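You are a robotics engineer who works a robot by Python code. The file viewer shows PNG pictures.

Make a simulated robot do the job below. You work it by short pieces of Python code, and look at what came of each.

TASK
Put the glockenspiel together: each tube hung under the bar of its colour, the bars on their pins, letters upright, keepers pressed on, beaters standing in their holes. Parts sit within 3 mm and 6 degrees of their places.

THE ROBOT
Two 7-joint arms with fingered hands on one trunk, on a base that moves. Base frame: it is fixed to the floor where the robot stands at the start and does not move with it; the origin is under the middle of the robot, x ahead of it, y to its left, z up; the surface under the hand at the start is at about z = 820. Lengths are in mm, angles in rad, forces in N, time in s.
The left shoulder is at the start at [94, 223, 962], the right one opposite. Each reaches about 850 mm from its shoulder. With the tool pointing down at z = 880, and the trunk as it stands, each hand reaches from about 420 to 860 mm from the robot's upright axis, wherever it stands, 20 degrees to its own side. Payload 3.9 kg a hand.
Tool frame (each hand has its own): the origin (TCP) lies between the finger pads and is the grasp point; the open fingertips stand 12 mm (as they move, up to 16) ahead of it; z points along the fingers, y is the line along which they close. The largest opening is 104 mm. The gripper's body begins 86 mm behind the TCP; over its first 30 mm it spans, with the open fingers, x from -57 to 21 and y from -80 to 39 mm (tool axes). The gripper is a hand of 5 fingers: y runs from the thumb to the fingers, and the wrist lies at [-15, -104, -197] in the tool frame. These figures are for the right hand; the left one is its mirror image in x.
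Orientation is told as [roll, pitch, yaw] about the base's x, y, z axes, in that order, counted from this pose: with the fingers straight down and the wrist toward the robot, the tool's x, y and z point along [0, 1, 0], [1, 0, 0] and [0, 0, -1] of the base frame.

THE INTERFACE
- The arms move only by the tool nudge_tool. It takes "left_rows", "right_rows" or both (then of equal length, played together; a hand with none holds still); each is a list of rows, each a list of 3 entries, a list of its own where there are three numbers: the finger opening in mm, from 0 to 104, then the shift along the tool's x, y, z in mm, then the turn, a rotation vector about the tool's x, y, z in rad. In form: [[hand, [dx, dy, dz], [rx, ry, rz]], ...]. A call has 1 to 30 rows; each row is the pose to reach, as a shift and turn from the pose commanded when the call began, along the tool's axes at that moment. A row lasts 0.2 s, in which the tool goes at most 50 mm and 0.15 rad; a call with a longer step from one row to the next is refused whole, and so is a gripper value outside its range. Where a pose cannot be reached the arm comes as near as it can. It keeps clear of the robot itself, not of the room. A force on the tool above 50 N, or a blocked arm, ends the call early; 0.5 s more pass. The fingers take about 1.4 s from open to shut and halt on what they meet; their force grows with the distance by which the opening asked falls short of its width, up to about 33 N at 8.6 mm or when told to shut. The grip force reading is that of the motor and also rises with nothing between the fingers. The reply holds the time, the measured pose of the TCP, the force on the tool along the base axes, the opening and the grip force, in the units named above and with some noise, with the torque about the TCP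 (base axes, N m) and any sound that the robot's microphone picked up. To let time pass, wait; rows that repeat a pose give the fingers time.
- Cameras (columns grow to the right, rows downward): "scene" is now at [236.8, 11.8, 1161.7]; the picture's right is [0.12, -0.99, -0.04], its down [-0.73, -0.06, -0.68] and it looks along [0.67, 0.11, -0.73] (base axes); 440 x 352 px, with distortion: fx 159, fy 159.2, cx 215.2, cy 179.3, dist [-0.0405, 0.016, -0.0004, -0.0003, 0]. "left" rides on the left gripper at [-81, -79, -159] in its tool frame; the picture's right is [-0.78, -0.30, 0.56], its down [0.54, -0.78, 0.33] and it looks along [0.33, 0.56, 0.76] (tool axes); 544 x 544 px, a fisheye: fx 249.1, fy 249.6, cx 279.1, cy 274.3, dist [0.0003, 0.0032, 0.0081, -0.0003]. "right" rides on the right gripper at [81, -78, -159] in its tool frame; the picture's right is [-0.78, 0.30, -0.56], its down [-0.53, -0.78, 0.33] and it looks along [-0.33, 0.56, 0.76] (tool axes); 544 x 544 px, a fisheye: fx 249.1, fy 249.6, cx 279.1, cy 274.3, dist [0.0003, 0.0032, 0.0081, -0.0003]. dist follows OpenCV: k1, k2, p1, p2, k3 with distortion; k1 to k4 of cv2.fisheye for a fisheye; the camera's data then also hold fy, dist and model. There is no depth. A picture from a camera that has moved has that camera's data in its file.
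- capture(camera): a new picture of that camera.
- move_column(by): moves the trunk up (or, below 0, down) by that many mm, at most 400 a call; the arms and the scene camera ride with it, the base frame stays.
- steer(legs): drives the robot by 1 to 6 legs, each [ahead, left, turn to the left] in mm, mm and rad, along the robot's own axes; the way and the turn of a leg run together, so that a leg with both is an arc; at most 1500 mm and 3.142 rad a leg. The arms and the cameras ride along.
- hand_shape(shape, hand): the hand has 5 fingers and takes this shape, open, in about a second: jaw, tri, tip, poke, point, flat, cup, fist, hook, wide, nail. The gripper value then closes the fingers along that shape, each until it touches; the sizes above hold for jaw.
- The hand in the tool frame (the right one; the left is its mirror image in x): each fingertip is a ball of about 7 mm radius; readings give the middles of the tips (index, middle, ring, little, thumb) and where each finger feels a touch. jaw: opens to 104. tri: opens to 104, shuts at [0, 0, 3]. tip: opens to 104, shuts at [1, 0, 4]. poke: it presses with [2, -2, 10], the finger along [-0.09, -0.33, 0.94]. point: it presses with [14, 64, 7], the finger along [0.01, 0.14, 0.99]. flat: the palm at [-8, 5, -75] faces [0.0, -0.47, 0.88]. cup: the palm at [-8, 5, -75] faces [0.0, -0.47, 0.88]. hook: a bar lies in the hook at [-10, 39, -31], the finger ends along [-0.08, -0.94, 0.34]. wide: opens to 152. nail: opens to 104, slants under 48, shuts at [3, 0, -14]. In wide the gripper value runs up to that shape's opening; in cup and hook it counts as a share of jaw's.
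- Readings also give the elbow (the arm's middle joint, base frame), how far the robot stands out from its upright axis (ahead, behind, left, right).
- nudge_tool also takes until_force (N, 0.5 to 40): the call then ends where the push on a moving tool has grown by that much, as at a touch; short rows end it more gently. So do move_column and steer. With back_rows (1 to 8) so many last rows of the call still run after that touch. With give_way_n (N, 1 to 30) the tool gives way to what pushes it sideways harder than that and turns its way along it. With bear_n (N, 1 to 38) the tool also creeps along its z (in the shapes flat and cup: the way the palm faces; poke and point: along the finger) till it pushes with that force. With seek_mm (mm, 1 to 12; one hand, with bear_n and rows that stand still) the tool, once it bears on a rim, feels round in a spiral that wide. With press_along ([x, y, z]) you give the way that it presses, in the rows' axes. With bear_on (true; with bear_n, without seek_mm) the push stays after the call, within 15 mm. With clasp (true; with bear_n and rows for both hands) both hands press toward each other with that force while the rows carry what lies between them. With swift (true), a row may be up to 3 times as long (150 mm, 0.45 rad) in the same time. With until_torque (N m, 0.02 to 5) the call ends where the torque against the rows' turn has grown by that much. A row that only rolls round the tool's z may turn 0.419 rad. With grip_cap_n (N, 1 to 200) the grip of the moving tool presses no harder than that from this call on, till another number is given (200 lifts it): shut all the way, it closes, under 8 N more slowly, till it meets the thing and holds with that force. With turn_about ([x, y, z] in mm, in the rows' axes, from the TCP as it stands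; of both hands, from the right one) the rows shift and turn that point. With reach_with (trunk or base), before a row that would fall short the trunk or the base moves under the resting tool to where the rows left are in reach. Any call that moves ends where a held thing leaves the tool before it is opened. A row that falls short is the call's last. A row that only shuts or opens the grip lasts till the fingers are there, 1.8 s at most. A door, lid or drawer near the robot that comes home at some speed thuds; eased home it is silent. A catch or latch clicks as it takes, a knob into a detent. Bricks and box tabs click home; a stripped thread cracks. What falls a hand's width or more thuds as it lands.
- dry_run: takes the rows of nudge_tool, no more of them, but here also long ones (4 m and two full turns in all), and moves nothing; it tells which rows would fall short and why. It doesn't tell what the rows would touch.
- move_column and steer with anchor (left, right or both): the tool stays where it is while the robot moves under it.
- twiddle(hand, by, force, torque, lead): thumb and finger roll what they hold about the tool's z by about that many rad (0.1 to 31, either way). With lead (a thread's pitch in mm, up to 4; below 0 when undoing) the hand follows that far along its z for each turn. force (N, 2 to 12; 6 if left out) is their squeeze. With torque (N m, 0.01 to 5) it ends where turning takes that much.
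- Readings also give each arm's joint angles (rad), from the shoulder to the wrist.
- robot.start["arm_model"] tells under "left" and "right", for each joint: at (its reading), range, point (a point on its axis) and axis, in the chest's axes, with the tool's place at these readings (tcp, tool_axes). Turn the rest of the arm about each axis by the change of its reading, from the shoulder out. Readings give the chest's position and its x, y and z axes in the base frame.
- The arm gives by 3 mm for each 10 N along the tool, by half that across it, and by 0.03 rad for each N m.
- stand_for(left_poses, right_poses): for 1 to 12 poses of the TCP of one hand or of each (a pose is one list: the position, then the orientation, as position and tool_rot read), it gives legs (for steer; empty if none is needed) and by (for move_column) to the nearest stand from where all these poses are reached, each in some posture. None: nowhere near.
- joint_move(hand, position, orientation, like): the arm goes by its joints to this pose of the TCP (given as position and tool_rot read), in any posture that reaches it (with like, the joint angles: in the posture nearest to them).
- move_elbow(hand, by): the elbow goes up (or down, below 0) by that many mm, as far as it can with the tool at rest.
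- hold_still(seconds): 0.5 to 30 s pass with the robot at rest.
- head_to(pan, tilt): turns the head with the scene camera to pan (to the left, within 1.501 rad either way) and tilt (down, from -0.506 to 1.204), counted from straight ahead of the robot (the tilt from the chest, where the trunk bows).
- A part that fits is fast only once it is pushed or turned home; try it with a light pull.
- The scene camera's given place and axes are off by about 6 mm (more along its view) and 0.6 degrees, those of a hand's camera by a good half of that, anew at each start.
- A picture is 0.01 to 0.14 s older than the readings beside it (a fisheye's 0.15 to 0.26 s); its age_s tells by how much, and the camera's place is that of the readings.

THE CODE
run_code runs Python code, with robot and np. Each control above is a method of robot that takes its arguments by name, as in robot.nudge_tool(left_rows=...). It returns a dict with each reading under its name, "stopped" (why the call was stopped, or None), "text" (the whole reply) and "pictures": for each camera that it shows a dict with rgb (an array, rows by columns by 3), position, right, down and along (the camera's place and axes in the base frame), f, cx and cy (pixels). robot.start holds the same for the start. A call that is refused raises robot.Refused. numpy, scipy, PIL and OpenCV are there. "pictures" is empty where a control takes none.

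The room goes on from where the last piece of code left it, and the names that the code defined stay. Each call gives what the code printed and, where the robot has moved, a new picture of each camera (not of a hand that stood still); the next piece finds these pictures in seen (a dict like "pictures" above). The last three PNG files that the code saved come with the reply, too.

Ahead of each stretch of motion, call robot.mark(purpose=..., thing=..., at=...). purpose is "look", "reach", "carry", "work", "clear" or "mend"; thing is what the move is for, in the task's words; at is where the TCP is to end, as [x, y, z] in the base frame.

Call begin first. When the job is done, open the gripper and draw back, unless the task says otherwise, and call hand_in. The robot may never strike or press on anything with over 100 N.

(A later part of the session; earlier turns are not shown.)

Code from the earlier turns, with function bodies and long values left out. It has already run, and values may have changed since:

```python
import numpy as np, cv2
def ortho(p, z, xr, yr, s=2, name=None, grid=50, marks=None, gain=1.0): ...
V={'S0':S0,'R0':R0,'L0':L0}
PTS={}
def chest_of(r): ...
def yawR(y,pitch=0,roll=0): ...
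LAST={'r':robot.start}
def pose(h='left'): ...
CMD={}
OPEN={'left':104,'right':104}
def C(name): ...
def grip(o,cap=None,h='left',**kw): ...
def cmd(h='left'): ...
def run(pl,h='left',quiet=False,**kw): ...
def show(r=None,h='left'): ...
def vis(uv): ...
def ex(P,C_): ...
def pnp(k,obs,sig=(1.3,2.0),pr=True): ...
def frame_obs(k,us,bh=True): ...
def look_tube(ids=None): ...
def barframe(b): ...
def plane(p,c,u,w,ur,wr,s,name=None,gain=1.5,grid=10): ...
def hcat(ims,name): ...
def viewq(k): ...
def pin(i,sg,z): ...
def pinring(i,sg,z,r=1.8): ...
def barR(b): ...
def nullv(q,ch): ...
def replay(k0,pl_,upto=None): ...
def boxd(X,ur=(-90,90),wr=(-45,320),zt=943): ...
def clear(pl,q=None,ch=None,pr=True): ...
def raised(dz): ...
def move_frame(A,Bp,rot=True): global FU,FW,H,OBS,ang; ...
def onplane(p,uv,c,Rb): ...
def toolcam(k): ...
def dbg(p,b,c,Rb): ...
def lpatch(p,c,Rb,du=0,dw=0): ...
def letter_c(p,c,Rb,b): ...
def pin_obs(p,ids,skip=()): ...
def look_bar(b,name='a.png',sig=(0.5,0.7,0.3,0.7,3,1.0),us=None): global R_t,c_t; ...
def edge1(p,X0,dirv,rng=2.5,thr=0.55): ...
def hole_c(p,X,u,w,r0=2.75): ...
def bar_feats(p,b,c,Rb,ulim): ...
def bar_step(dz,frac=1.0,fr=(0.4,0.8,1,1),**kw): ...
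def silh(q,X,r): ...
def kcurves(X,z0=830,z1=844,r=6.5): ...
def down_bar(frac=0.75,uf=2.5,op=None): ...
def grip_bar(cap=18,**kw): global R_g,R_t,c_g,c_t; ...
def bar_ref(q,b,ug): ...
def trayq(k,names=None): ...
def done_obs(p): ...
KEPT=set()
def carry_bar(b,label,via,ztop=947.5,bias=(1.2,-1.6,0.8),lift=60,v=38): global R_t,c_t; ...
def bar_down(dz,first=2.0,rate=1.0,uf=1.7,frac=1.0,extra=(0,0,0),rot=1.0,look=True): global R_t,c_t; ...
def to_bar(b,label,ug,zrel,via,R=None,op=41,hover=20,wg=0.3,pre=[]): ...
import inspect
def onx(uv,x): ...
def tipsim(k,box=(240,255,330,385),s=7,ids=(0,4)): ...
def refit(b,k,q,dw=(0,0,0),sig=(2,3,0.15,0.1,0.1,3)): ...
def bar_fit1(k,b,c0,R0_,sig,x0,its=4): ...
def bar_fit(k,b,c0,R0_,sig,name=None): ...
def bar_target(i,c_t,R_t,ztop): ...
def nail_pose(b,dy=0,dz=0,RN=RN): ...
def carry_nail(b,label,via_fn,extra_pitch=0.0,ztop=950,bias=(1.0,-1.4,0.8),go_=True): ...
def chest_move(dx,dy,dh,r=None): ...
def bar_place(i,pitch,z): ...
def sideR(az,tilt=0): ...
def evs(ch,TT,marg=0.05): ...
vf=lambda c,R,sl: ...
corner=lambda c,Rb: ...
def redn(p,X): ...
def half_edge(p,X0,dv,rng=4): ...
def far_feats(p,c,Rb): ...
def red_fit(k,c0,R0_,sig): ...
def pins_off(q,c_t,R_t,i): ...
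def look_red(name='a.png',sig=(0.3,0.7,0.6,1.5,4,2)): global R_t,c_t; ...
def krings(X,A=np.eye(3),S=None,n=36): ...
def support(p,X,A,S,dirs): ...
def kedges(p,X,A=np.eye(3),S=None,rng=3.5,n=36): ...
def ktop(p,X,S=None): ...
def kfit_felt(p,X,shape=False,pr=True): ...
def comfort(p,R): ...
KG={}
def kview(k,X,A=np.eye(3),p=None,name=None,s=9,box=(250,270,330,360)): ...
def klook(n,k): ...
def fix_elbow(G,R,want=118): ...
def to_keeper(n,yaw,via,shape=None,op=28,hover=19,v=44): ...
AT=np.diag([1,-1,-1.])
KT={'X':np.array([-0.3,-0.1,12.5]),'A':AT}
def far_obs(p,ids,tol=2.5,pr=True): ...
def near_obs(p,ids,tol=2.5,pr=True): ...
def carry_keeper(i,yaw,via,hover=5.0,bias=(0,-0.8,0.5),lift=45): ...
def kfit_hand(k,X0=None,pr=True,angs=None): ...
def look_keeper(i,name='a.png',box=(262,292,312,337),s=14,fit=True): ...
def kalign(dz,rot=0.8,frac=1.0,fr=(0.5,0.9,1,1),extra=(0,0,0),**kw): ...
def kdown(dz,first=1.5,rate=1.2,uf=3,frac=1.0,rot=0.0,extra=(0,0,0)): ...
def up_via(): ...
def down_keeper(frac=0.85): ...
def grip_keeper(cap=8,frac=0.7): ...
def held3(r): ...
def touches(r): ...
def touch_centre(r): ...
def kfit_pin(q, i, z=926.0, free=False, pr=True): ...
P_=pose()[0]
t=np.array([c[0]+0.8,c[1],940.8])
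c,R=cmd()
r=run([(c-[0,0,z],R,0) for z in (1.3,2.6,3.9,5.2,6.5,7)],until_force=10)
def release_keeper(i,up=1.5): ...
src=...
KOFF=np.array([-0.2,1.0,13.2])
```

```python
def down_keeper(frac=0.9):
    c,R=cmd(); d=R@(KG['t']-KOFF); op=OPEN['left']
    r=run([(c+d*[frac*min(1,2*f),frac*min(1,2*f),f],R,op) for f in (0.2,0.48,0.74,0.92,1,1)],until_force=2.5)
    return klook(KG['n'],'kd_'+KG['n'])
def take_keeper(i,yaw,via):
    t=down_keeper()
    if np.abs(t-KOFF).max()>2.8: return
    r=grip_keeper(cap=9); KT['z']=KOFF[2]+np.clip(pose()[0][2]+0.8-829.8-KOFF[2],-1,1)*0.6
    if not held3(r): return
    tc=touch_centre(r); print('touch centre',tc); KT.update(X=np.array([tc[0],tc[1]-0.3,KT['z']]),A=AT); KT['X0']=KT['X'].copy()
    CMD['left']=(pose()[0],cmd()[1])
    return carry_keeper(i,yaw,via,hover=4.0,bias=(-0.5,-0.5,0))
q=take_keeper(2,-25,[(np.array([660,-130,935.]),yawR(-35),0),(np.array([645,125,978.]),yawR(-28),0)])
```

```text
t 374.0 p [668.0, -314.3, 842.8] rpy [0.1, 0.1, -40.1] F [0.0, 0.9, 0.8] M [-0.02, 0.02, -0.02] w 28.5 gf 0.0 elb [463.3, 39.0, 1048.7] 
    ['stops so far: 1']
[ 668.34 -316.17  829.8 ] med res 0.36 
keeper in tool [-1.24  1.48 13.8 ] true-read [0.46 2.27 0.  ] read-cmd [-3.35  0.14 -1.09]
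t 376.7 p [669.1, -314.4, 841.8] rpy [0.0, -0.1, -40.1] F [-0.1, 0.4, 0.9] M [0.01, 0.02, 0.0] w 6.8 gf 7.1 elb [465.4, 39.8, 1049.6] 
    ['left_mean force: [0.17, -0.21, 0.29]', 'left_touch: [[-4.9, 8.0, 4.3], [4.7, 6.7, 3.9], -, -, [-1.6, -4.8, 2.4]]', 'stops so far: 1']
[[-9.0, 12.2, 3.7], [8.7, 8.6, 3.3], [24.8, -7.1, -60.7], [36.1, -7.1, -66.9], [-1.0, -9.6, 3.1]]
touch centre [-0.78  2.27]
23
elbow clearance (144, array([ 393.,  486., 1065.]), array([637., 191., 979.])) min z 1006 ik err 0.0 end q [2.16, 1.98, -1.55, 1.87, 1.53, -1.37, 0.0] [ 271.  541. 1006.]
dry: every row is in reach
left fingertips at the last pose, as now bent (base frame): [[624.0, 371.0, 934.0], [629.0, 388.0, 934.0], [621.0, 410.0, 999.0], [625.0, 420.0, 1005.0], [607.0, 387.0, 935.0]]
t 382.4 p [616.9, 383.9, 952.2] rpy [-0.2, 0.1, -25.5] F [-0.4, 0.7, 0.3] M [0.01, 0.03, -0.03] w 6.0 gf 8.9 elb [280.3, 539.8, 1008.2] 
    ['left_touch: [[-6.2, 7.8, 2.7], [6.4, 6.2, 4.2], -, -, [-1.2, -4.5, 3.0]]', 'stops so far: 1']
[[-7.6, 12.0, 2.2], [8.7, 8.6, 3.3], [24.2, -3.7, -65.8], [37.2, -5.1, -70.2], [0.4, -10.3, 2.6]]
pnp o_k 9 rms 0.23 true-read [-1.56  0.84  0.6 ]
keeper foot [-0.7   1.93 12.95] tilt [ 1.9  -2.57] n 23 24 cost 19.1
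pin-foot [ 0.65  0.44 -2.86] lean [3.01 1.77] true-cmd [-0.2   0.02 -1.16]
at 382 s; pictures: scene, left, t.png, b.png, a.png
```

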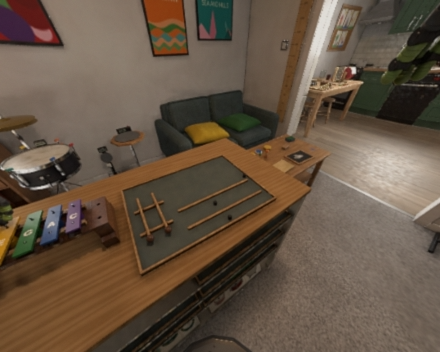

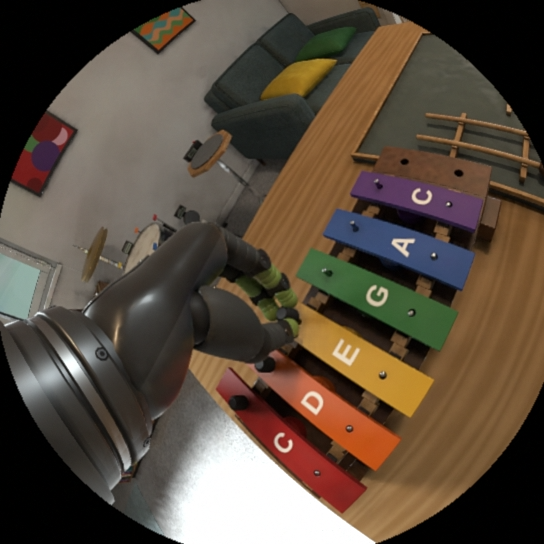

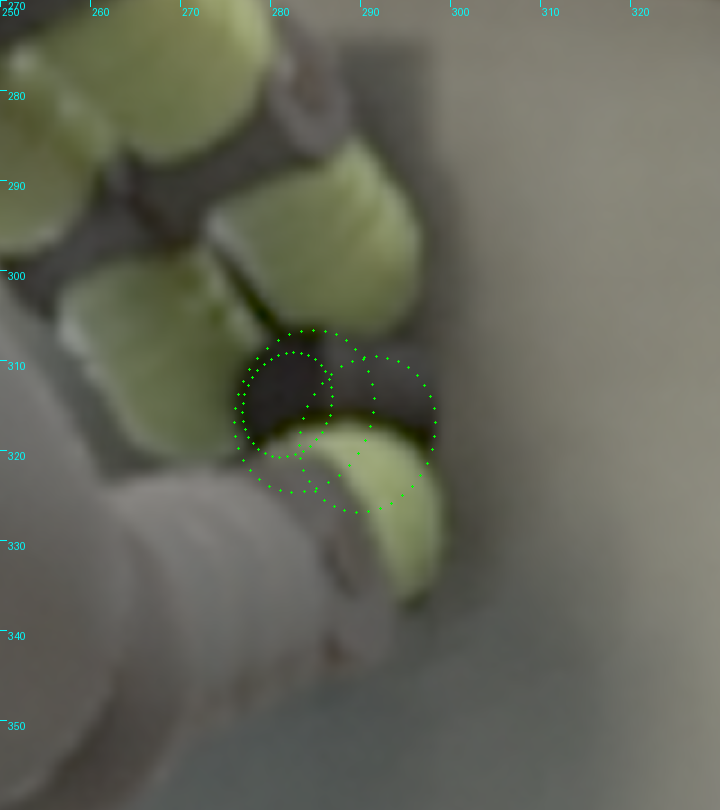

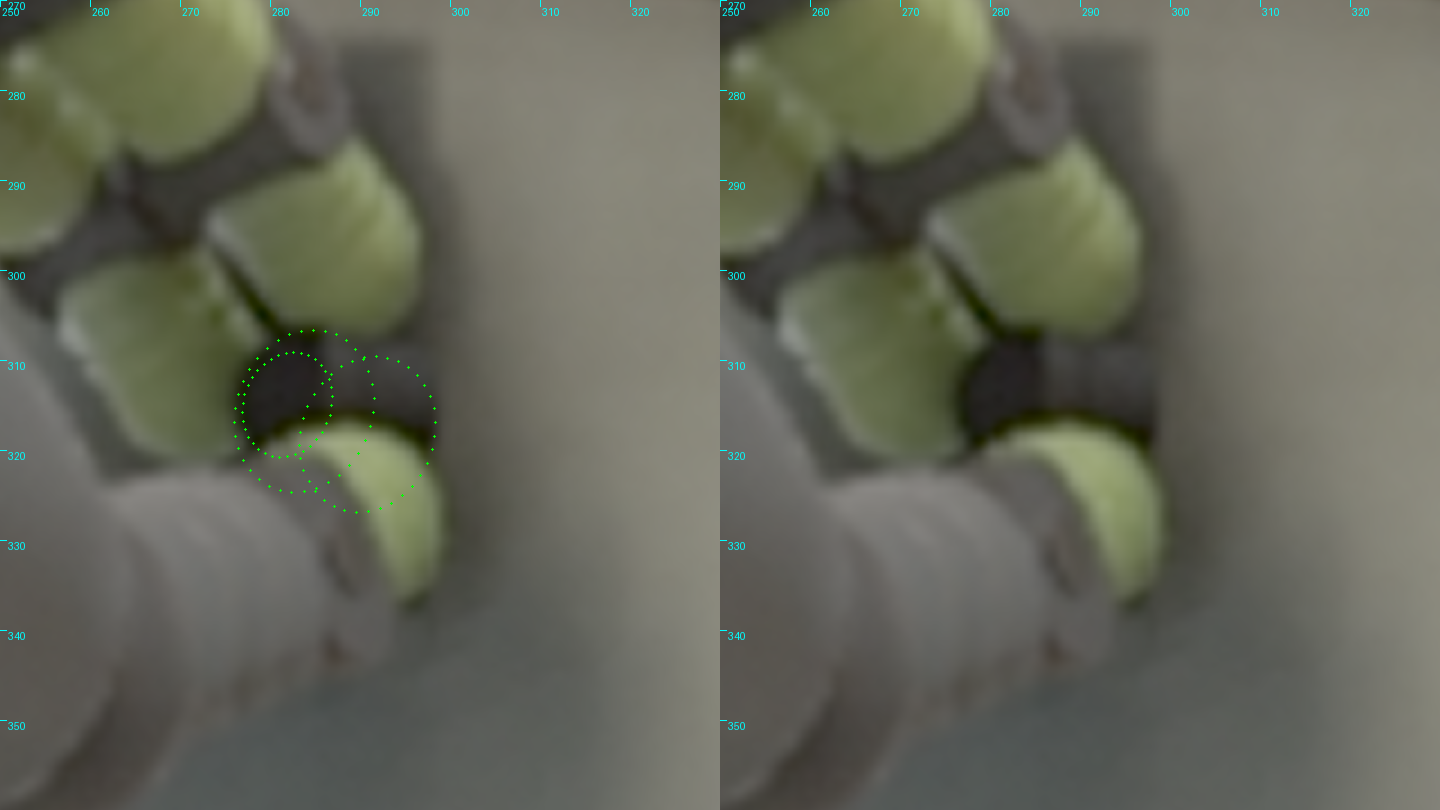

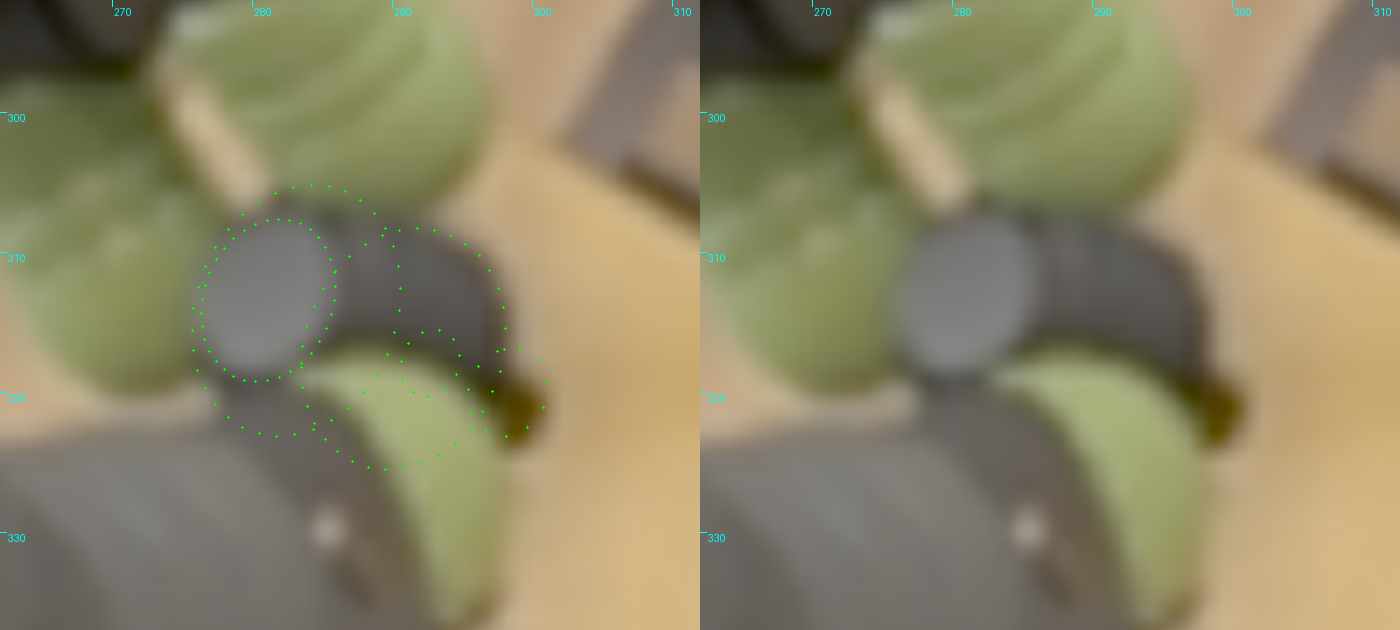

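```python
def heard(r): return [l for l in r['text'].split('\n') if l.startswith('heard')]
def put_keeper(i,frac=0.9,extra=None):
    R=cmd()[1]; gap=-KG['off'][2]; extra=R@np.array([0.3,0,0]) if extra is None else extra
    r=kdown(gap+6,first=min(1.2,gap*0.4),rate=1.2,frac=frac,uf=3.2,extra=extra)
    if r['stopped']: return look_keeper(i)
    robot.mark(purpose='work',thing='keeper',at=(cmd()[0]-[0,0,4]).round().tolist())
    c,R=cmd(); r=run([(c-[0,0,z],R,0) for z in (2,3.6,5,6.3,7.6,8.8,10,10.5)],until_force=9.5); print(r['left_fingertips'])
    q=look_keeper(i); KG['snap']=bool(heard(r)); return q
KG['snap']=False; q=put_keeper(2)
```

```text
t 384.7 p [617.8, 384.0, 949.2] rpy [-0.2, 0.1, -25.5] F [0.5, 0.3, 1.3] M [-0.01, 0.0, 0.01] w 6.0 gf 9.2 elb [278.3, 540.4, 1008.1] STOP: stopped in row 9 (left hand): the force on the tool changed by as much as was asked; the commanded pose now li
    ['left_touch: [[-4.7, 7.5, 3.0], [6.0, 6.5, 3.3], -, -, [-0.1, -4.0, 2.6]]', 'stops so far: 1']
pnp o_k 9 rms 0.13 true-read [-0.24  0.63 -0.15]
keeper foot [-0.3   2.03 12.89] tilt [ 4.7  -5.52] n 22 24 cost 17.0
pin-foot [-1.84  0.23  0.84] lean [6.73 3.24] true-cmd [ 1.31 -0.76 -0.15]
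at 385 s; pictures: scene, left, a.png
```

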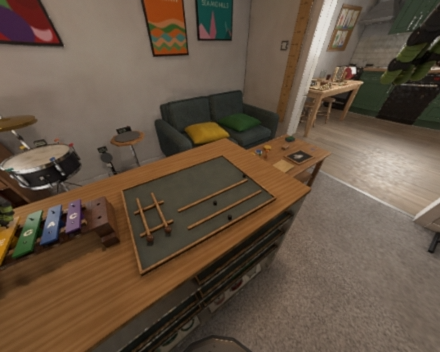

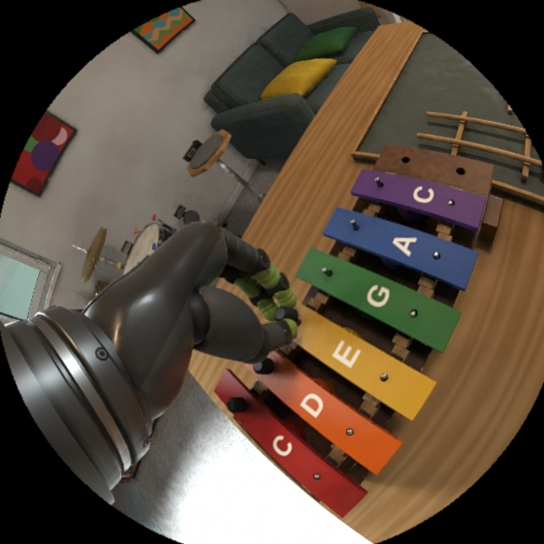

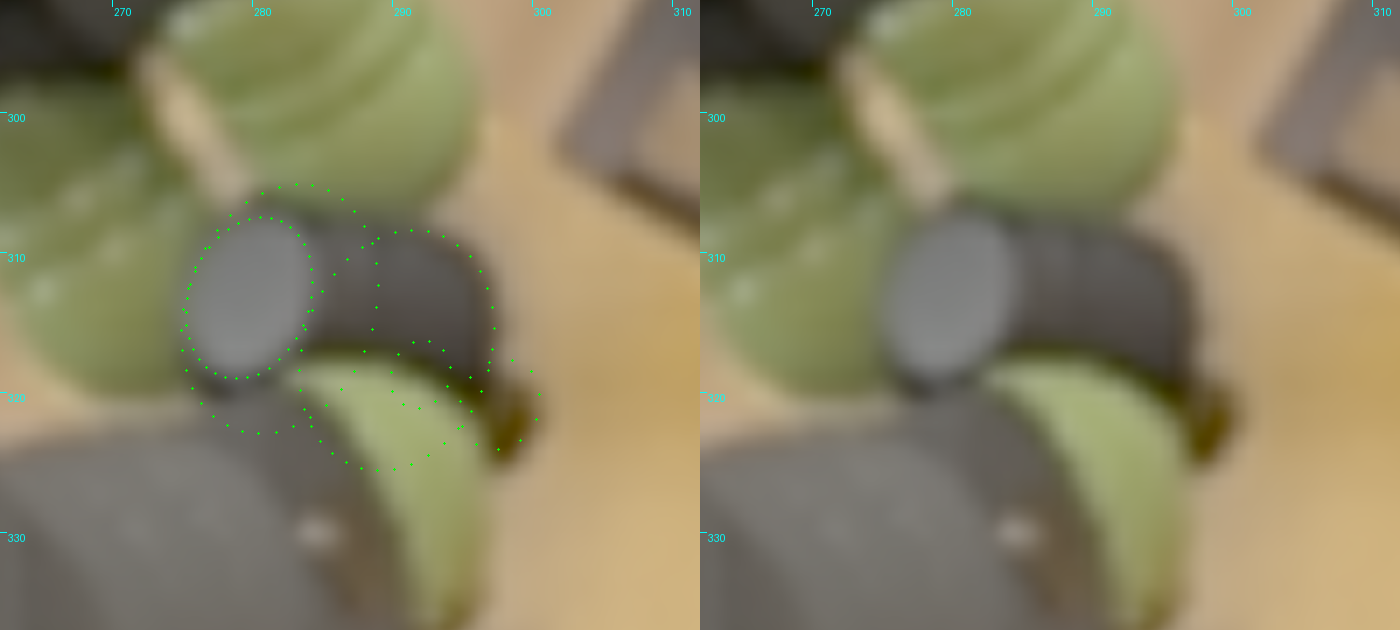

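```python
import inspect
print(pose()); print(cmd()); print(KG)
```

```text
(array([617.8, 384. , 949.2]), array([[ 0.43,  0.9 , -0.  ],
       [ 0.9 , -0.43, -0.  ],
       [-0.  , -0.  , -1.  ]]))
(array([616.26, 385.38, 949.2 ]), array([[ 0.42,  0.91,  0.  ],
       [ 0.91, -0.42,  0.  ],
       [ 0.  ,  0.  , -1.  ]]))
{'n': 'k3', 'R': array([[ 0.64,  0.77,  0.  ],
       [ 0.77, -0.64,  0.  ],
       [ 0.  ,  0.  , -1.  ]]), 'G': array([ 668.16, -313.1 ,  843.  ]), 'op': 28, 't': array([-1.24,  1.48, 13.8 ]), 'd': array([-0.3, -1.1, -0.6]), 'i': 2, 'q': {'position': array([ 513.82,  348.21, 1104.13]), 'right': array([-0.6 , -0.58, -0.55]), 'down': array([-0.48,  0.81, -0.33]), 'along': array([ 0.64,  0.06, -0.76]), 'f': 249.1, 'cx': 279.1, 'cy': 274.3, 'fy': 249.6, 'dist': array([ 0.  ,  0.  ,  0.01, -0.  ]), 'model': 'fisheye', 'age_s': 0.229, 'rgb': array([[[0.38, 0.25, 0.62],
        [0.5 , 0.38, 0.12],
        [0.38, 0.25, 0.12],
        ...,
        [0.38, 0.5 , 0.25],
        [0.25, 0.25, 0.38],
        [0.  , 0.25, 0.38]],

       [[0.5 , 0.25, 0.5 ],
        [0.12, 0.  , 0.25],
        [0.62, 0.62, 0.38],
        ...,
        [0.12, 0.25, 0.25],
        [0.12, 0.  , 0.  ],
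        [0.12, 0.12, 0.62]],

       [[0.25, 0.12, 0.38],
        [0.25, 0.38, 0.25],
        [0.62, 0.5 , 0.38],
        ...,
        [0.12, 0.25, 0.12],
        [0.38, 0.38, 0.5 ],
        [0.25, 0.12, 0.5 ]],

       ...,

       [[0.75, 0.75, 0.75],
        [0.38, 0.75, 0.5 ],
        [0.75, 0.5 , 0.62],
        ...,
        [0.38, 0.5 , 0.38],
        [0.25, 0.12, 0.25],
        [0.  , 0.  , 0.12]],

       [[0.62, 0.75, 0.5 ],
        [0.25, 0.5 , 0.25],
        [0.25, 0.25, 0.12],
        ...,
        [0.38, 0.  , 0.12],
        [0.5 , 0.38, 0.38],
        [0.12, 0.12, 0.12]],

       [[0.38, 0.5 , 0.5 ],
        [0.5 , 0.75, 0.38],
        [0.5 , 0.62, 0.38],
        ...,
        [0.5 , 0.5 , 0.5 ],
        [0.25, 0.25, 0.12],
        [0.12, 0.25, 0.38]]], shape=(544, 544, 3), dtype=float32), 'read': {'stopped': "stopped in row 9 (left hand): the force on the tool changed by as much as was asked; the commanded pose now lies on the row's line, as far along as the tool got", 'text': "clock: 384.7\nleft_position: [617.8, 384.0, 949.2]\nleft_tool_rot: [-0.004, 0.001, -0.445]\nleft_force: [0.5, 0.3, 1.3]\nleft_moment: [-0.01, 0.0, 0.01]\nleft_grip_width: 6.0\nleft_grip_force: 9.2\nleft_shape: tri\nleft_fingertips: [[-7.6, 12.0, 2.2], [8.7, 8.6, 3.3], [24.2, -3.7, -65.8], [37.2, -5.1, -70.2], [1.1, -10.2, 3.2]]\nleft_touch: [[-4.7, 7.5, 3.0], [6.0, 6.5, 3.3], -, -, [-0.1, -4.0, 2.6]]\nleft_joint angles: [2.147, 1.953, -1.487, 1.857, 1.553, -1.405, 0.005]\nleft_elbow: [278.3, 540.4, 1008.1]\nright_position: [253.4, -305.5, 1242.3]\nright_tool_rot: [-0.002, 0.003, -0.552]\nright_force: [-0.4, -0.6, -0.8]\nright_moment: [-0.02, 0.0, -0.01]\nright_grip_width: 103.7\nright_grip_force: 0.1\nright_shape: jaw\nright_fingertips: [[6.2, 58.2, 3.2], [-10.9, 59.5, 4.3], [-27.9, 58.9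, -0.2], [-42.8, 56.6, -18.5], [-0.1, -59.4, 2.1]]\nright_joint angles: [2.548, 0.747, -1.218, 1.672, -1.389, 2.014, -2.154]\nright_elbow: [-5.8, -422.7, 1234.7]\nleft joints allow a turn about the tool's z of: [1.571, -1.396]\ntrunk travel left (down, up): [-172.0, 220.0]\nrobot x, y, heading: [29.3, 62.7, -0.552]\nstands out: [463.0, 426.0, 644.0, 507.0]\nchest position: [46.4, 56.6, 1052.4]\nchest axes: [[0.8376, -0.5186, -0.1717], [0.5263, 0.8503, -0.001], [0.1465, -0.0895, 0.9851]]\nhead pan, tilt: [0.129, 0.524]\nstops so far: 1\nstopped in row 9 (left hand): the force on the tool changed by as much as was asked; the commanded pose now lies on the row's line, as far along as the tool got", 'clock': 384.7, 'left_position': [617.8, 384.0, 949.2], 'left_tool_rot': [-0.004, 0.001, -0.445], 'left_force': [0.5, 0.3, 1.3], 'left_moment': [-0.01, 0.0, 0.01], 'left_grip_width': 6.0, 'left_grip_force': 9.2, 'left_shape': 'tri', 'left_fingertips': [[-7.6, 12.0, 2.2], [8.7, 8.6, 3.3], [24.2, -3.7, -65.8], [37.2, -5.1, -70.2], [1.1, -10.2, 3.2]], 'left_touch': [[-4.7, 7.5, 3.0], [6.0, 6.5, 3.3], None, None, [-0.1, -4.0, 2.6]], 'left_joint angles': [2.147, 1.953, -1.487, 1.857, 1.553, -1.405, 0.005], 'left_elbow': [278.3, 540.4, 1008.1], 'right_position': [253.4, -305.5, 1242.3], 'right_tool_rot': [-0.002, 0.003, -0.552], 'right_force': [-0.4, -0.6, -0.8], 'right_moment': [-0.02, 0.0, -0.01], 'right_grip_width': 103.7, 'right_grip_force': 0.1, 'right_shape': 'jaw', 'right_fingertips': [[6.2, 58.2, 3.2], [-10.9, 59.5, 4.3], [-27.9, 58.9, -0.2], [-42.8, 56.6, -18.5], [-0.1, -59.4, 2.1]], 'right_joint angles': [2.548, 0.747, -1.218, 1.672, -1.389, 2.014, -2.154], 'right_elbow': [-5.8, -422.7, 1234.7], "left joints allow a turn about the tool's z of": [1.571, -1.396], 'trunk travel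 left (down, up)': [-172.0, 220.0], 'robot x, y, heading': [29.3, 62.7, -0.552], 'stands out': [463.0, 426.0, 644.0, 507.0], 'chest position': [46.4, 56.6, 1052.4], 'chest axes': [[0.8376, -0.5186, -0.1717], [0.5263, 0.8503, -0.001], [0.1465, -0.0895, 0.9851]], 'head pan, tilt': [0.129, 0.524], 'stops so far': 1, 'stopped in row 9 (left hand)': "the force on the tool changed by as much as was asked; the commanded pose now lies on the row's line, as far along as the tool got", 'pictures': {}}, 'given': (array([ 510.8,  345.4, 1107.8]), array([[-0.6 , -0.58, -0.55],
       [-0.47,  0.82, -0.34],
       [ 0.65,  0.06, -0.76]])), 'P': array([617.56, 384.63, 949.05]), 'R': array([[ 0.43,  0.9 , -0.  ],
       [ 0.9 , -0.43, -0.  ],
       [-0.01, -0.  , -1.  ]])}, 'off': array([-1.84,  0.23,  0.84]), 'ax': array([0.12, 0.06, 0.99]), 'e': array([0.46, 2.27, 0.  ]), 'snap': False}
at 385 s; pictures: none, as the robot has not moved
```

```python
robot.mark(purpose='carry',thing='keeper',at=[616,385,943])
c,R=cmd(); d=np.array([-1.4,0.25,0])
pl=[(c+d*0.4+[0,0,0.6],R,0),(c+d+[0,0,0.5],R,0),(c+d+[0,0,-0.2],R,0)]+[(c+d-[0,0,z],R,0) for z in (1.2,2.4,3.6,4.8,6.0)]
r=run(pl,until_force=3.2); print(r['left_fingertips'])
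q=look_keeper(2)
```

```text
t 386.6 p [616.7, 385.4, 943.2] rpy [-0.2, 0.1, -25.5] F [0.7, 0.1, -1.0] M [0.01, -0.02, 0.02] w 6.7 gf 9.0 elb [275.6, 541.4, 1006.1] 
    ['left_touch: [[-4.8, 7.0, 2.7], [5.5, 6.8, 3.4], -, -, [-0.2, -5.1, 2.8]]', 'stops so far: 1']
[[-7.6, 12.0, 2.2], [8.7, 8.6, 3.3], [24.2, -3.7, -65.8], [37.2, -5.1, -70.2], [-0.2, -10.6, 3.2]]
pnp o_k 9 rms 0.24 true-read [-0.64 -0.04  0.52]
keeper foot [-0.96  1.17 12.8 ] tilt [ 8.15 -7.78] n 20 24 cost 14.4
pin-foot [ 0.73 -0.27  6.08] lean [10.77  3.81] true-cmd [ 1.2  -0.28  0.52]
at 387 s; pictures: scene, left, a.png
```

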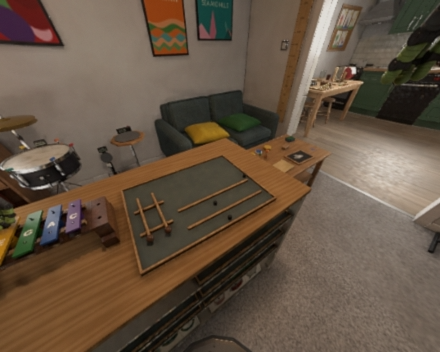

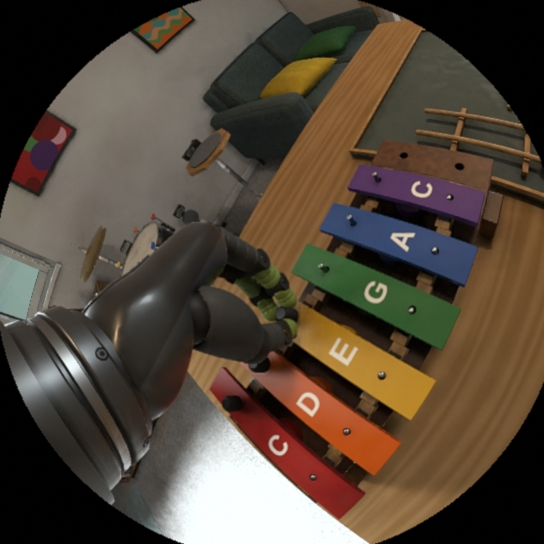

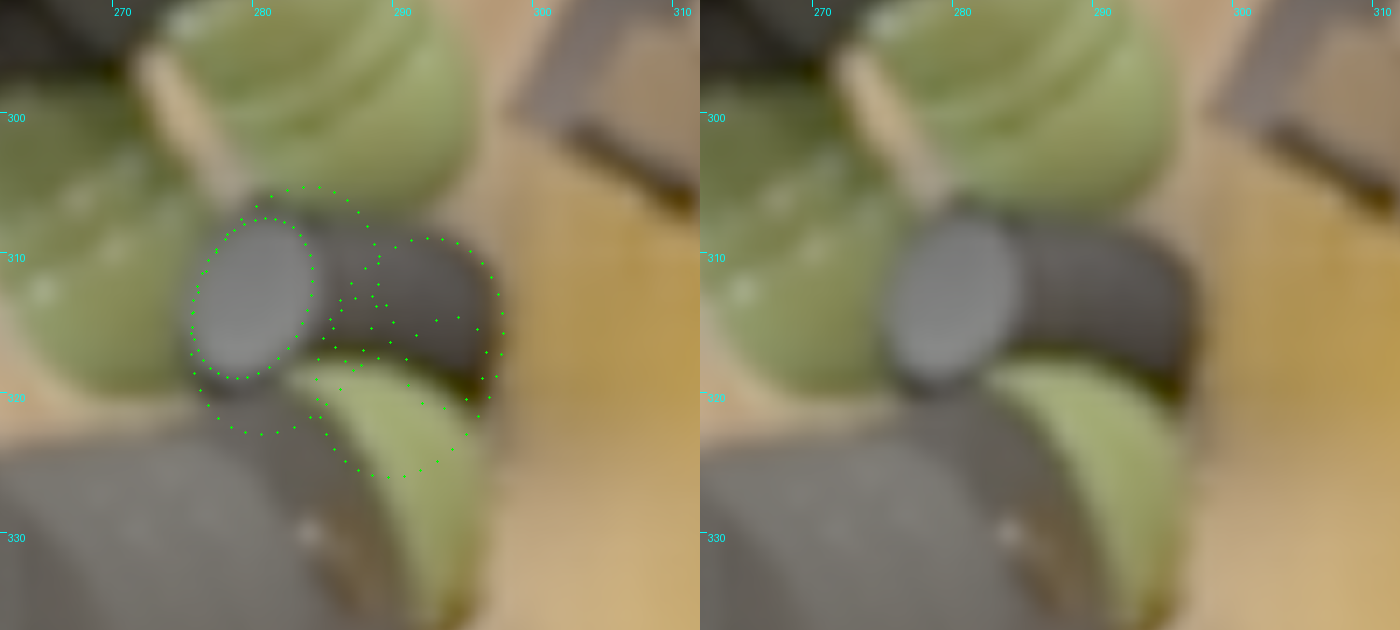

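```python
robot.mark(purpose='work',thing='keeper',at=(cmd()[0]-[0,0,4]).round().tolist())
c,R=cmd(); r=run([(c-[0,0,z],R,0) for z in (1.6,3.0,4.3,5.6,6.9,8.1,9.3,10.0)],until_force=9.5); print(r['left_fingertips'],heard(r))
q=look_keeper(2); KG['snap']=bool(heard(r))
```

```text
t 388.9 p [616.3, 383.8, 939.7] rpy [0.1, -0.7, -25.4] F [0.0, 0.1, 4.1] M [0.0, -0.01, 0.02] w 6.4 gf 8.8 elb [272.7, 541.3, 1003.9] STOP: stopped in row 8 (left hand): the force on the tool changed by as much as was asked; the commanded pose now li
    ['left_touch: [[-5.1, 6.7, 3.2], [5.6, 5.8, 5.8], -, -, [-1.0, -5.1, 2.8]]', 'heard: snap', 'stops so far: 1']
[[-7.6, 12.0, 2.2], [8.7, 8.6, 3.3], [24.2, -3.7, -65.8], [37.2, -5.1, -70.2], [-0.2, -10.6, 3.2]] ['heard: snap']
pnp o_k 9 rms 0.20 true-read [-0.58  1.29  0.15]
keeper foot [ 0.64  2.74 12.96] tilt [ 0.52 -0.68] n 22 24 cost 11.5
pin-foot [-1.22 -0.79 10.08] lean [0.13 0.66] true-cmd [ 0.86 -0.54  0.15]
at 389 s; pictures: scene, left, a.png
```

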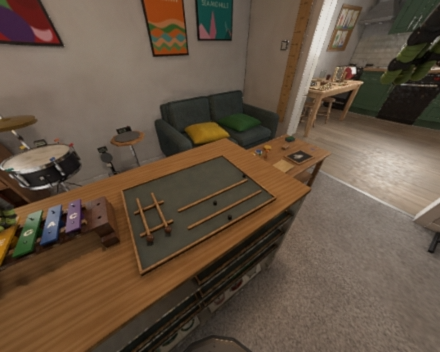

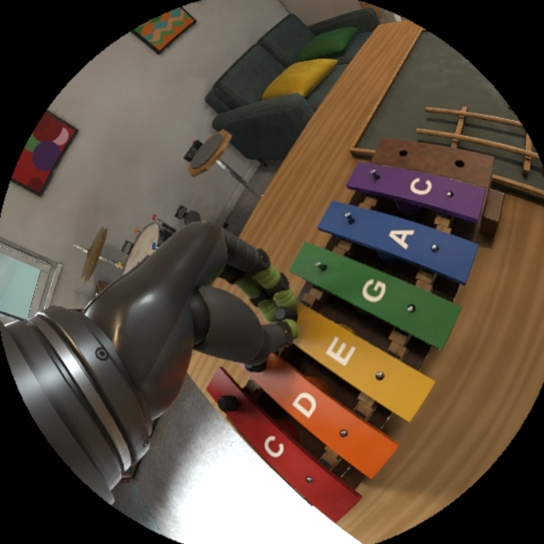

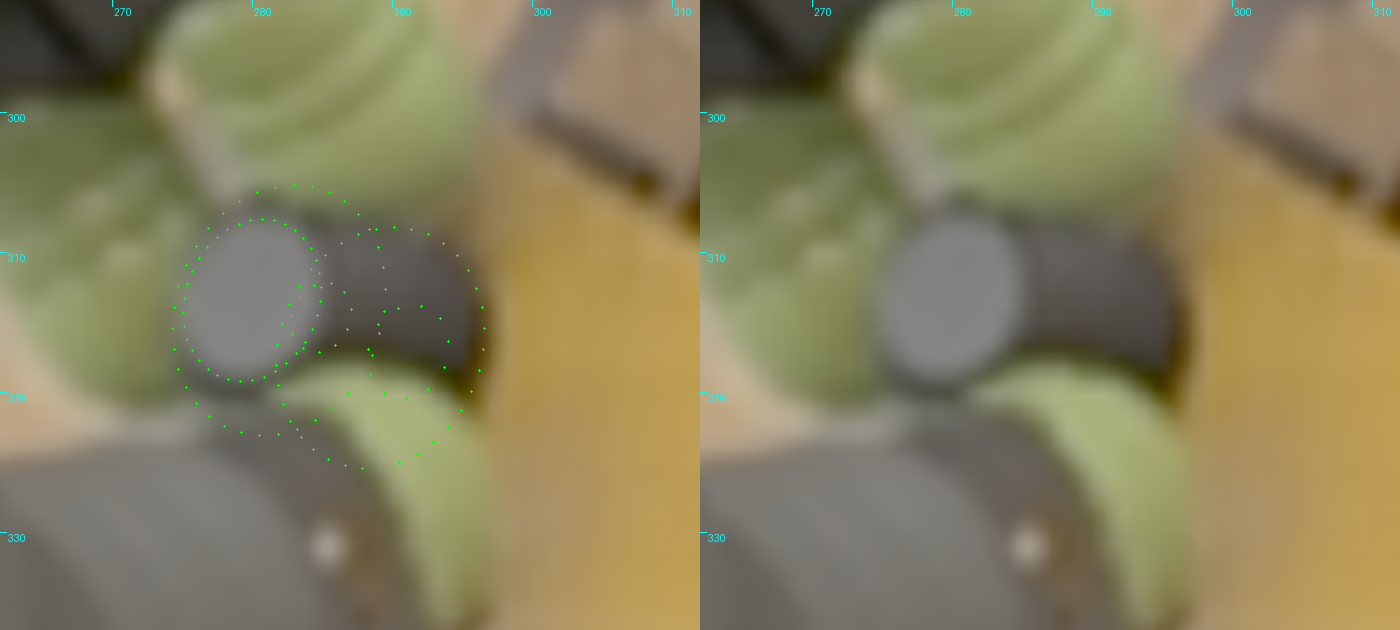

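```python
release_keeper(2)
ch=chest_of(LAST['r'])
for n in ['k5','k6']:
    for y in (-45,-60,-70,-83):
        R=yawR(y); print(n,y,comfort(PTS[n]-R@KOFF,R))
for i in (3,4,5):
    for y in (-25,-35,-45): print(i,y,comfort(pin(i,1,940),yawR(y)))
print([k for k in V.keys()][-30:])
```

```text
t 390.6 p [616.0, 384.1, 939.7] rpy [-0.1, -0.1, -25.4] F [-0.1, -0.2, 0.9] M [0.01, 0.04, -0.02] w 26.3 gf 0.0 elb [273.3, 544.3, 1005.4] 
    ['stops so far: 1']
k5 -45  m0.68 c137
k5 -60  m0.71 c132
k5 -70  m0.73 c131
k5 -83  m0.74 c128
k6 -45  m0.54 c142
k6 -60  m0.55 c140
k6 -70  m0.58 c140
k6 -83  m0.63 c139
3 -25  m0.56 c145
3 -35  m0.63 c141
3 -45  m0.66 c139
4 -25  m0.50 c143
4 -35  m0.56 c140
4 -45  m0.63 c138
5 -25  m0.47 c140
5 -35  m0.52 c139
5 -45  m0.59 c137
['n6', 'n7', 'n8', 'n9', 'o_grn', 'rl_grn', 'bh0_yel', 'bd_yel', 'bg_yel', 'o_yel', 'rl_yel', 'bh_org', 'n10', 'o_org', 'bh_red', 'o_red', 'o_red2', 'rr', 'kh_k1', 'kd_k1', 'kg_k1', 'o_k', 'k_rel', 'kh_k2', 'kd_k2', 'kg_k2', 'tmp', 'kh_k3', 'kd_k3', 'kg_k3']
at 391 s; pictures: scene, left
```

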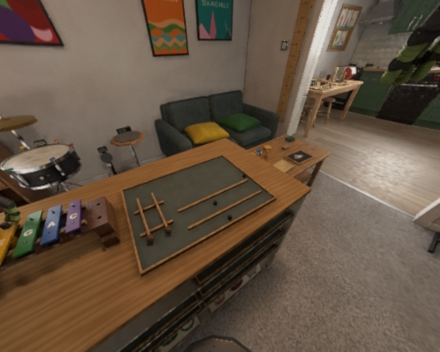

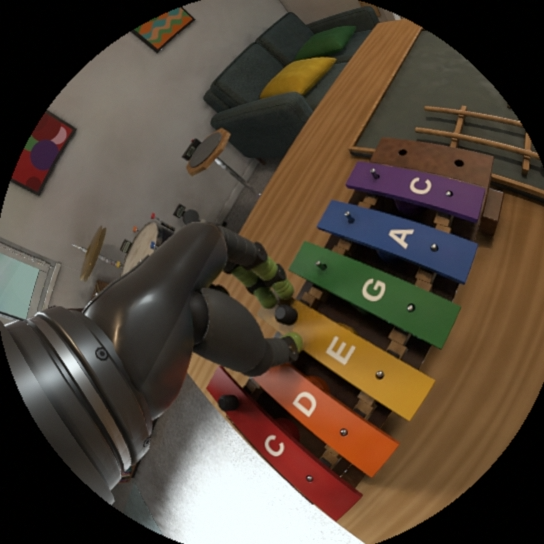

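```python
p=C('kh_k3'); ortho(p,834,(400,720),(-400,-100),s=3,name='a.png',gain=1.6,marks=[PTS['k4'],PTS['k5'],PTS['k6']])
p=C('kh_k2'); ortho(p,834,(400,720),(-400,-100),s=3,name='b.png',gain=1.6,marks=[PTS['k4'],PTS['k5'],PTS['k6']])
```

```text
at 391 s; pictures: a.png, b.png
```

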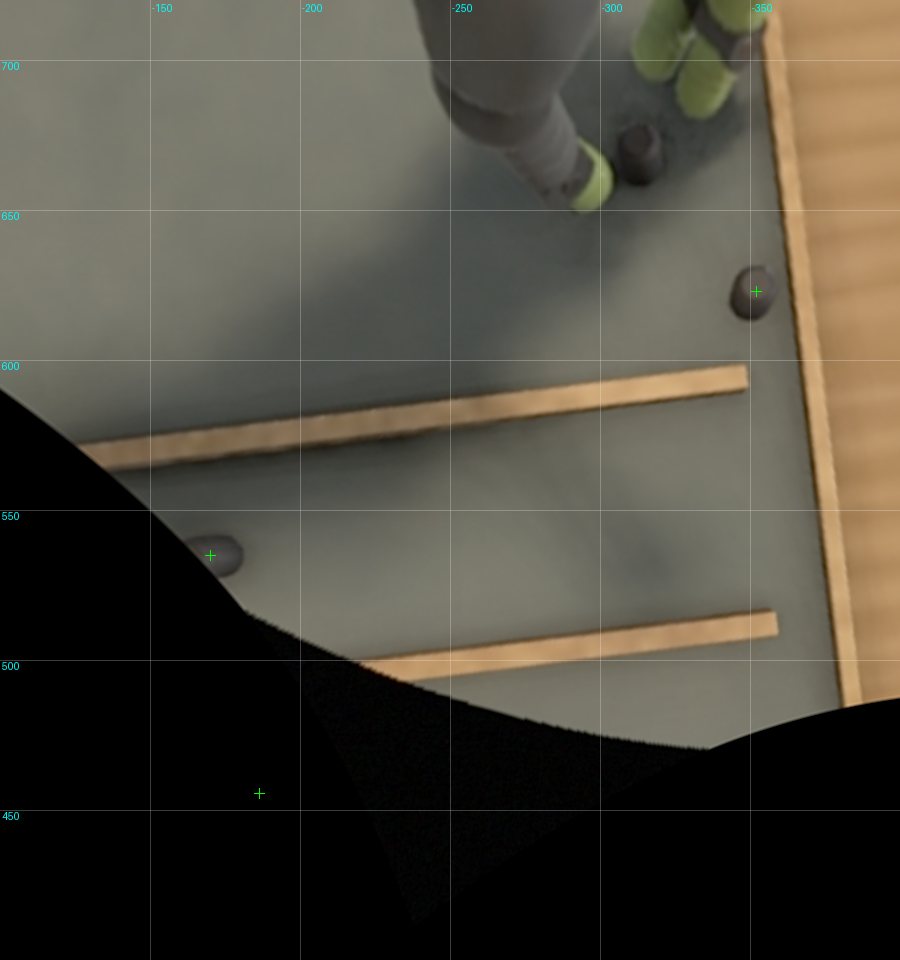

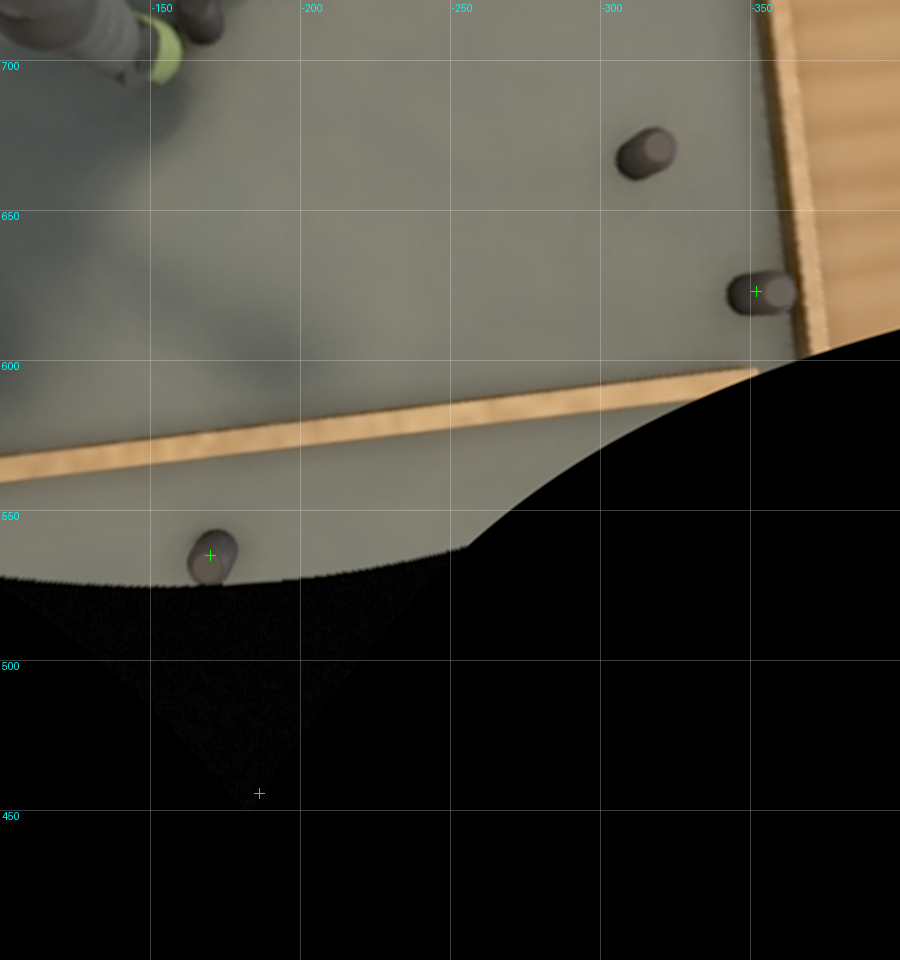

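```python
CMD['left']=(pose()[0],cmd()[1])
to_keeper('k5',-50,up_via()+[(np.array([615,130,978.]),yawR(-36),28)],op=28)
```

```text
19
elbow clearance (113, array([ 524.,  219., 1060.]), array([ 535., -169.,  843.])) min z 1009 ik err 0.0 end q [1.8, 0.59, -1.66, 1.83, 1.05, -1.14, 1.06] [ 524.  219. 1060.]
dry: every row is in reach
left fingertips at the last pose, as now bent (base frame): [[539.0, -189.0, 839.0], [553.0, -179.0, 839.0], [547.0, -147.0, 898.0], [556.0, -138.0, 906.0], [519.0, -152.0, 840.0]]
t 395.3 p [532.3, -169.6, 862.2] rpy [-0.2, 0.2, -50.2] F [0.1, 0.3, -0.3] M [-0.03, -0.01, -0.02] w 26.6 gf 0.0 elb [526.0, 222.9, 1072.9] 
    ['stops so far: 1']
[[-9.1, 21.3, 3.5], [9.7, 21.2, 4.2], [24.3, -6.4, -55.5], [36.4, -8.9, -61.3], [0.4, -21.0, 2.1]]
[ 533.79 -170.1   829.8 ] med res 0.42 
keeper in tool [ 0.95  1.44 33.19] true-read [ 1.21 -0.1   0.  ] read-cmd [-1.71  0.71  0.5 ]
at 395 s; pictures: scene, left, a.png
```

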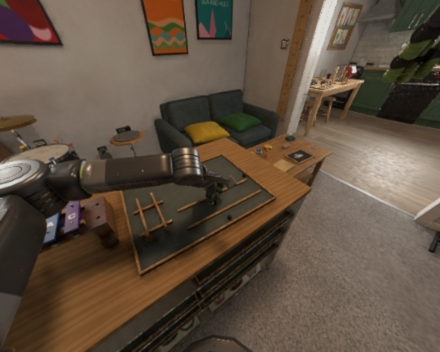

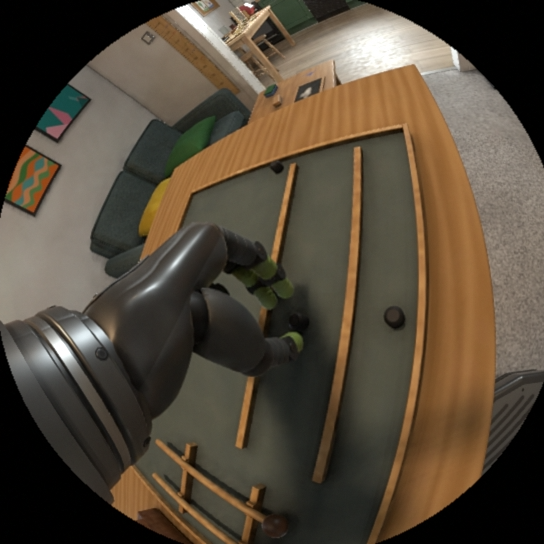

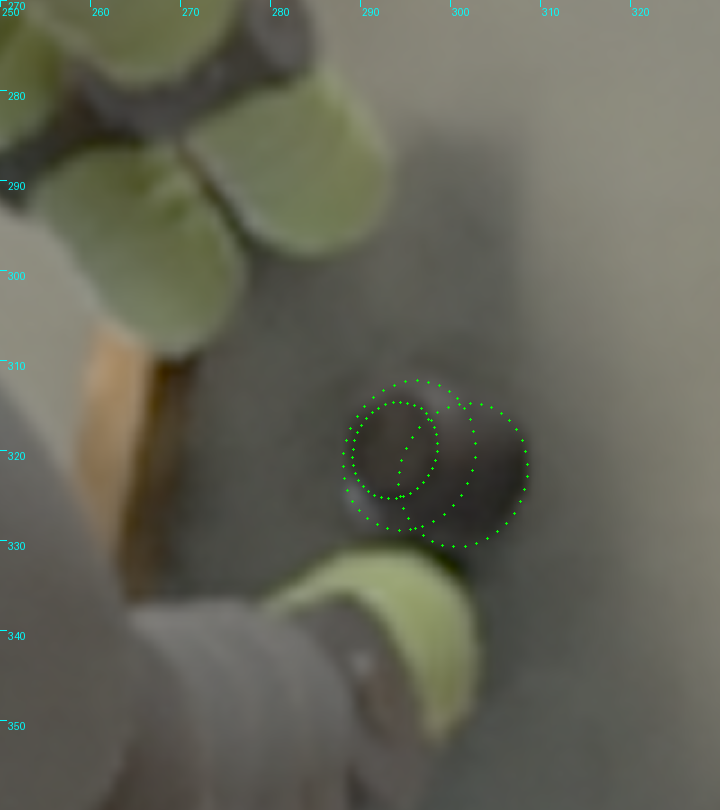

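```python
q=take_keeper(3,-35,[(np.array([590,100,978.]),yawR(-40),0)])
```

```text
t 396.8 p [533.9, -169.4, 841.6] rpy [-0.2, 0.2, -50.2] F [-0.1, -0.3, -0.4] M [-0.02, -0.01, 0.02] w 26.6 gf 0.0 elb [525.1, 221.3, 1059.1] 
    ['stops so far: 1']
[ 533.83 -172.53  829.8 ] med res 0.48 
keeper in tool [-2.01  2.4  12.6 ] true-read [1.17 2.33 0.  ] read-cmd [-1.16  0.54 -0.11]
t 399.0 p [532.7, -169.9, 841.7] rpy [-0.2, 0.2, -50.2] F [0.5, -0.1, -0.5] M [-0.01, -0.01, 0.0] w 3.0 gf 9.4 elb [523.3, 218.8, 1061.1] 
    ['left_mean force: [-0.05, 0.13, 0.14]', 'left_touch: [[-5.0, 5.4, 3.6], [6.0, 5.3, 4.3], -, -, [-0.2, -5.7, 4.1]]', 'stops so far: 1']
[[-9.4, 8.1, 3.9], [10.3, 7.9, 4.2], [24.8, -7.9, -59.4], [35.7, -8.5, -67.7], [0.2, -11.7, 3.2]]
touch centre [0.46 1.17]
18
elbow clearance (114, array([ 524.,  219., 1061.]), array([ 533., -170.,  847.])) min z 1017 ik err 0.0 end q [2.1, 1.89, -1.52, 1.89, 1.62, -1.33, -0.05] [ 295.  538. 1017.]
dry: every row is in reach
left fingertips at the last pose, as now bent (base frame): [[622.0, 323.0, 934.0], [633.0, 339.0, 934.0], [630.0, 360.0, 998.0], [635.0, 370.0, 1005.0], [611.0, 342.0, 935.0]]
t 400.9 p [560.4, -40.0, 934.7] rpy [0.1, -0.1, -45.6] F [0.5, 0.9, -0.1] M [-0.02, 0.0, 0.02] w 0.0 gf 5.8 elb [498.5, 347.2, 1093.2] STOP: stopped in row 8 (left hand): the held thing left the tool; the commanded pose is now the measured one
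    ['heard: thud', 'stops so far: 1']
[[-9.3, 4.4, 4.5], [7.7, 3.9, 4.1], [24.2, -7.7, -55.7], [36.0, -7.8, -62.3], [-0.5, -6.1, 3.2]]
at 401 s; pictures: scene, left, a.png, t.png, b.png
```

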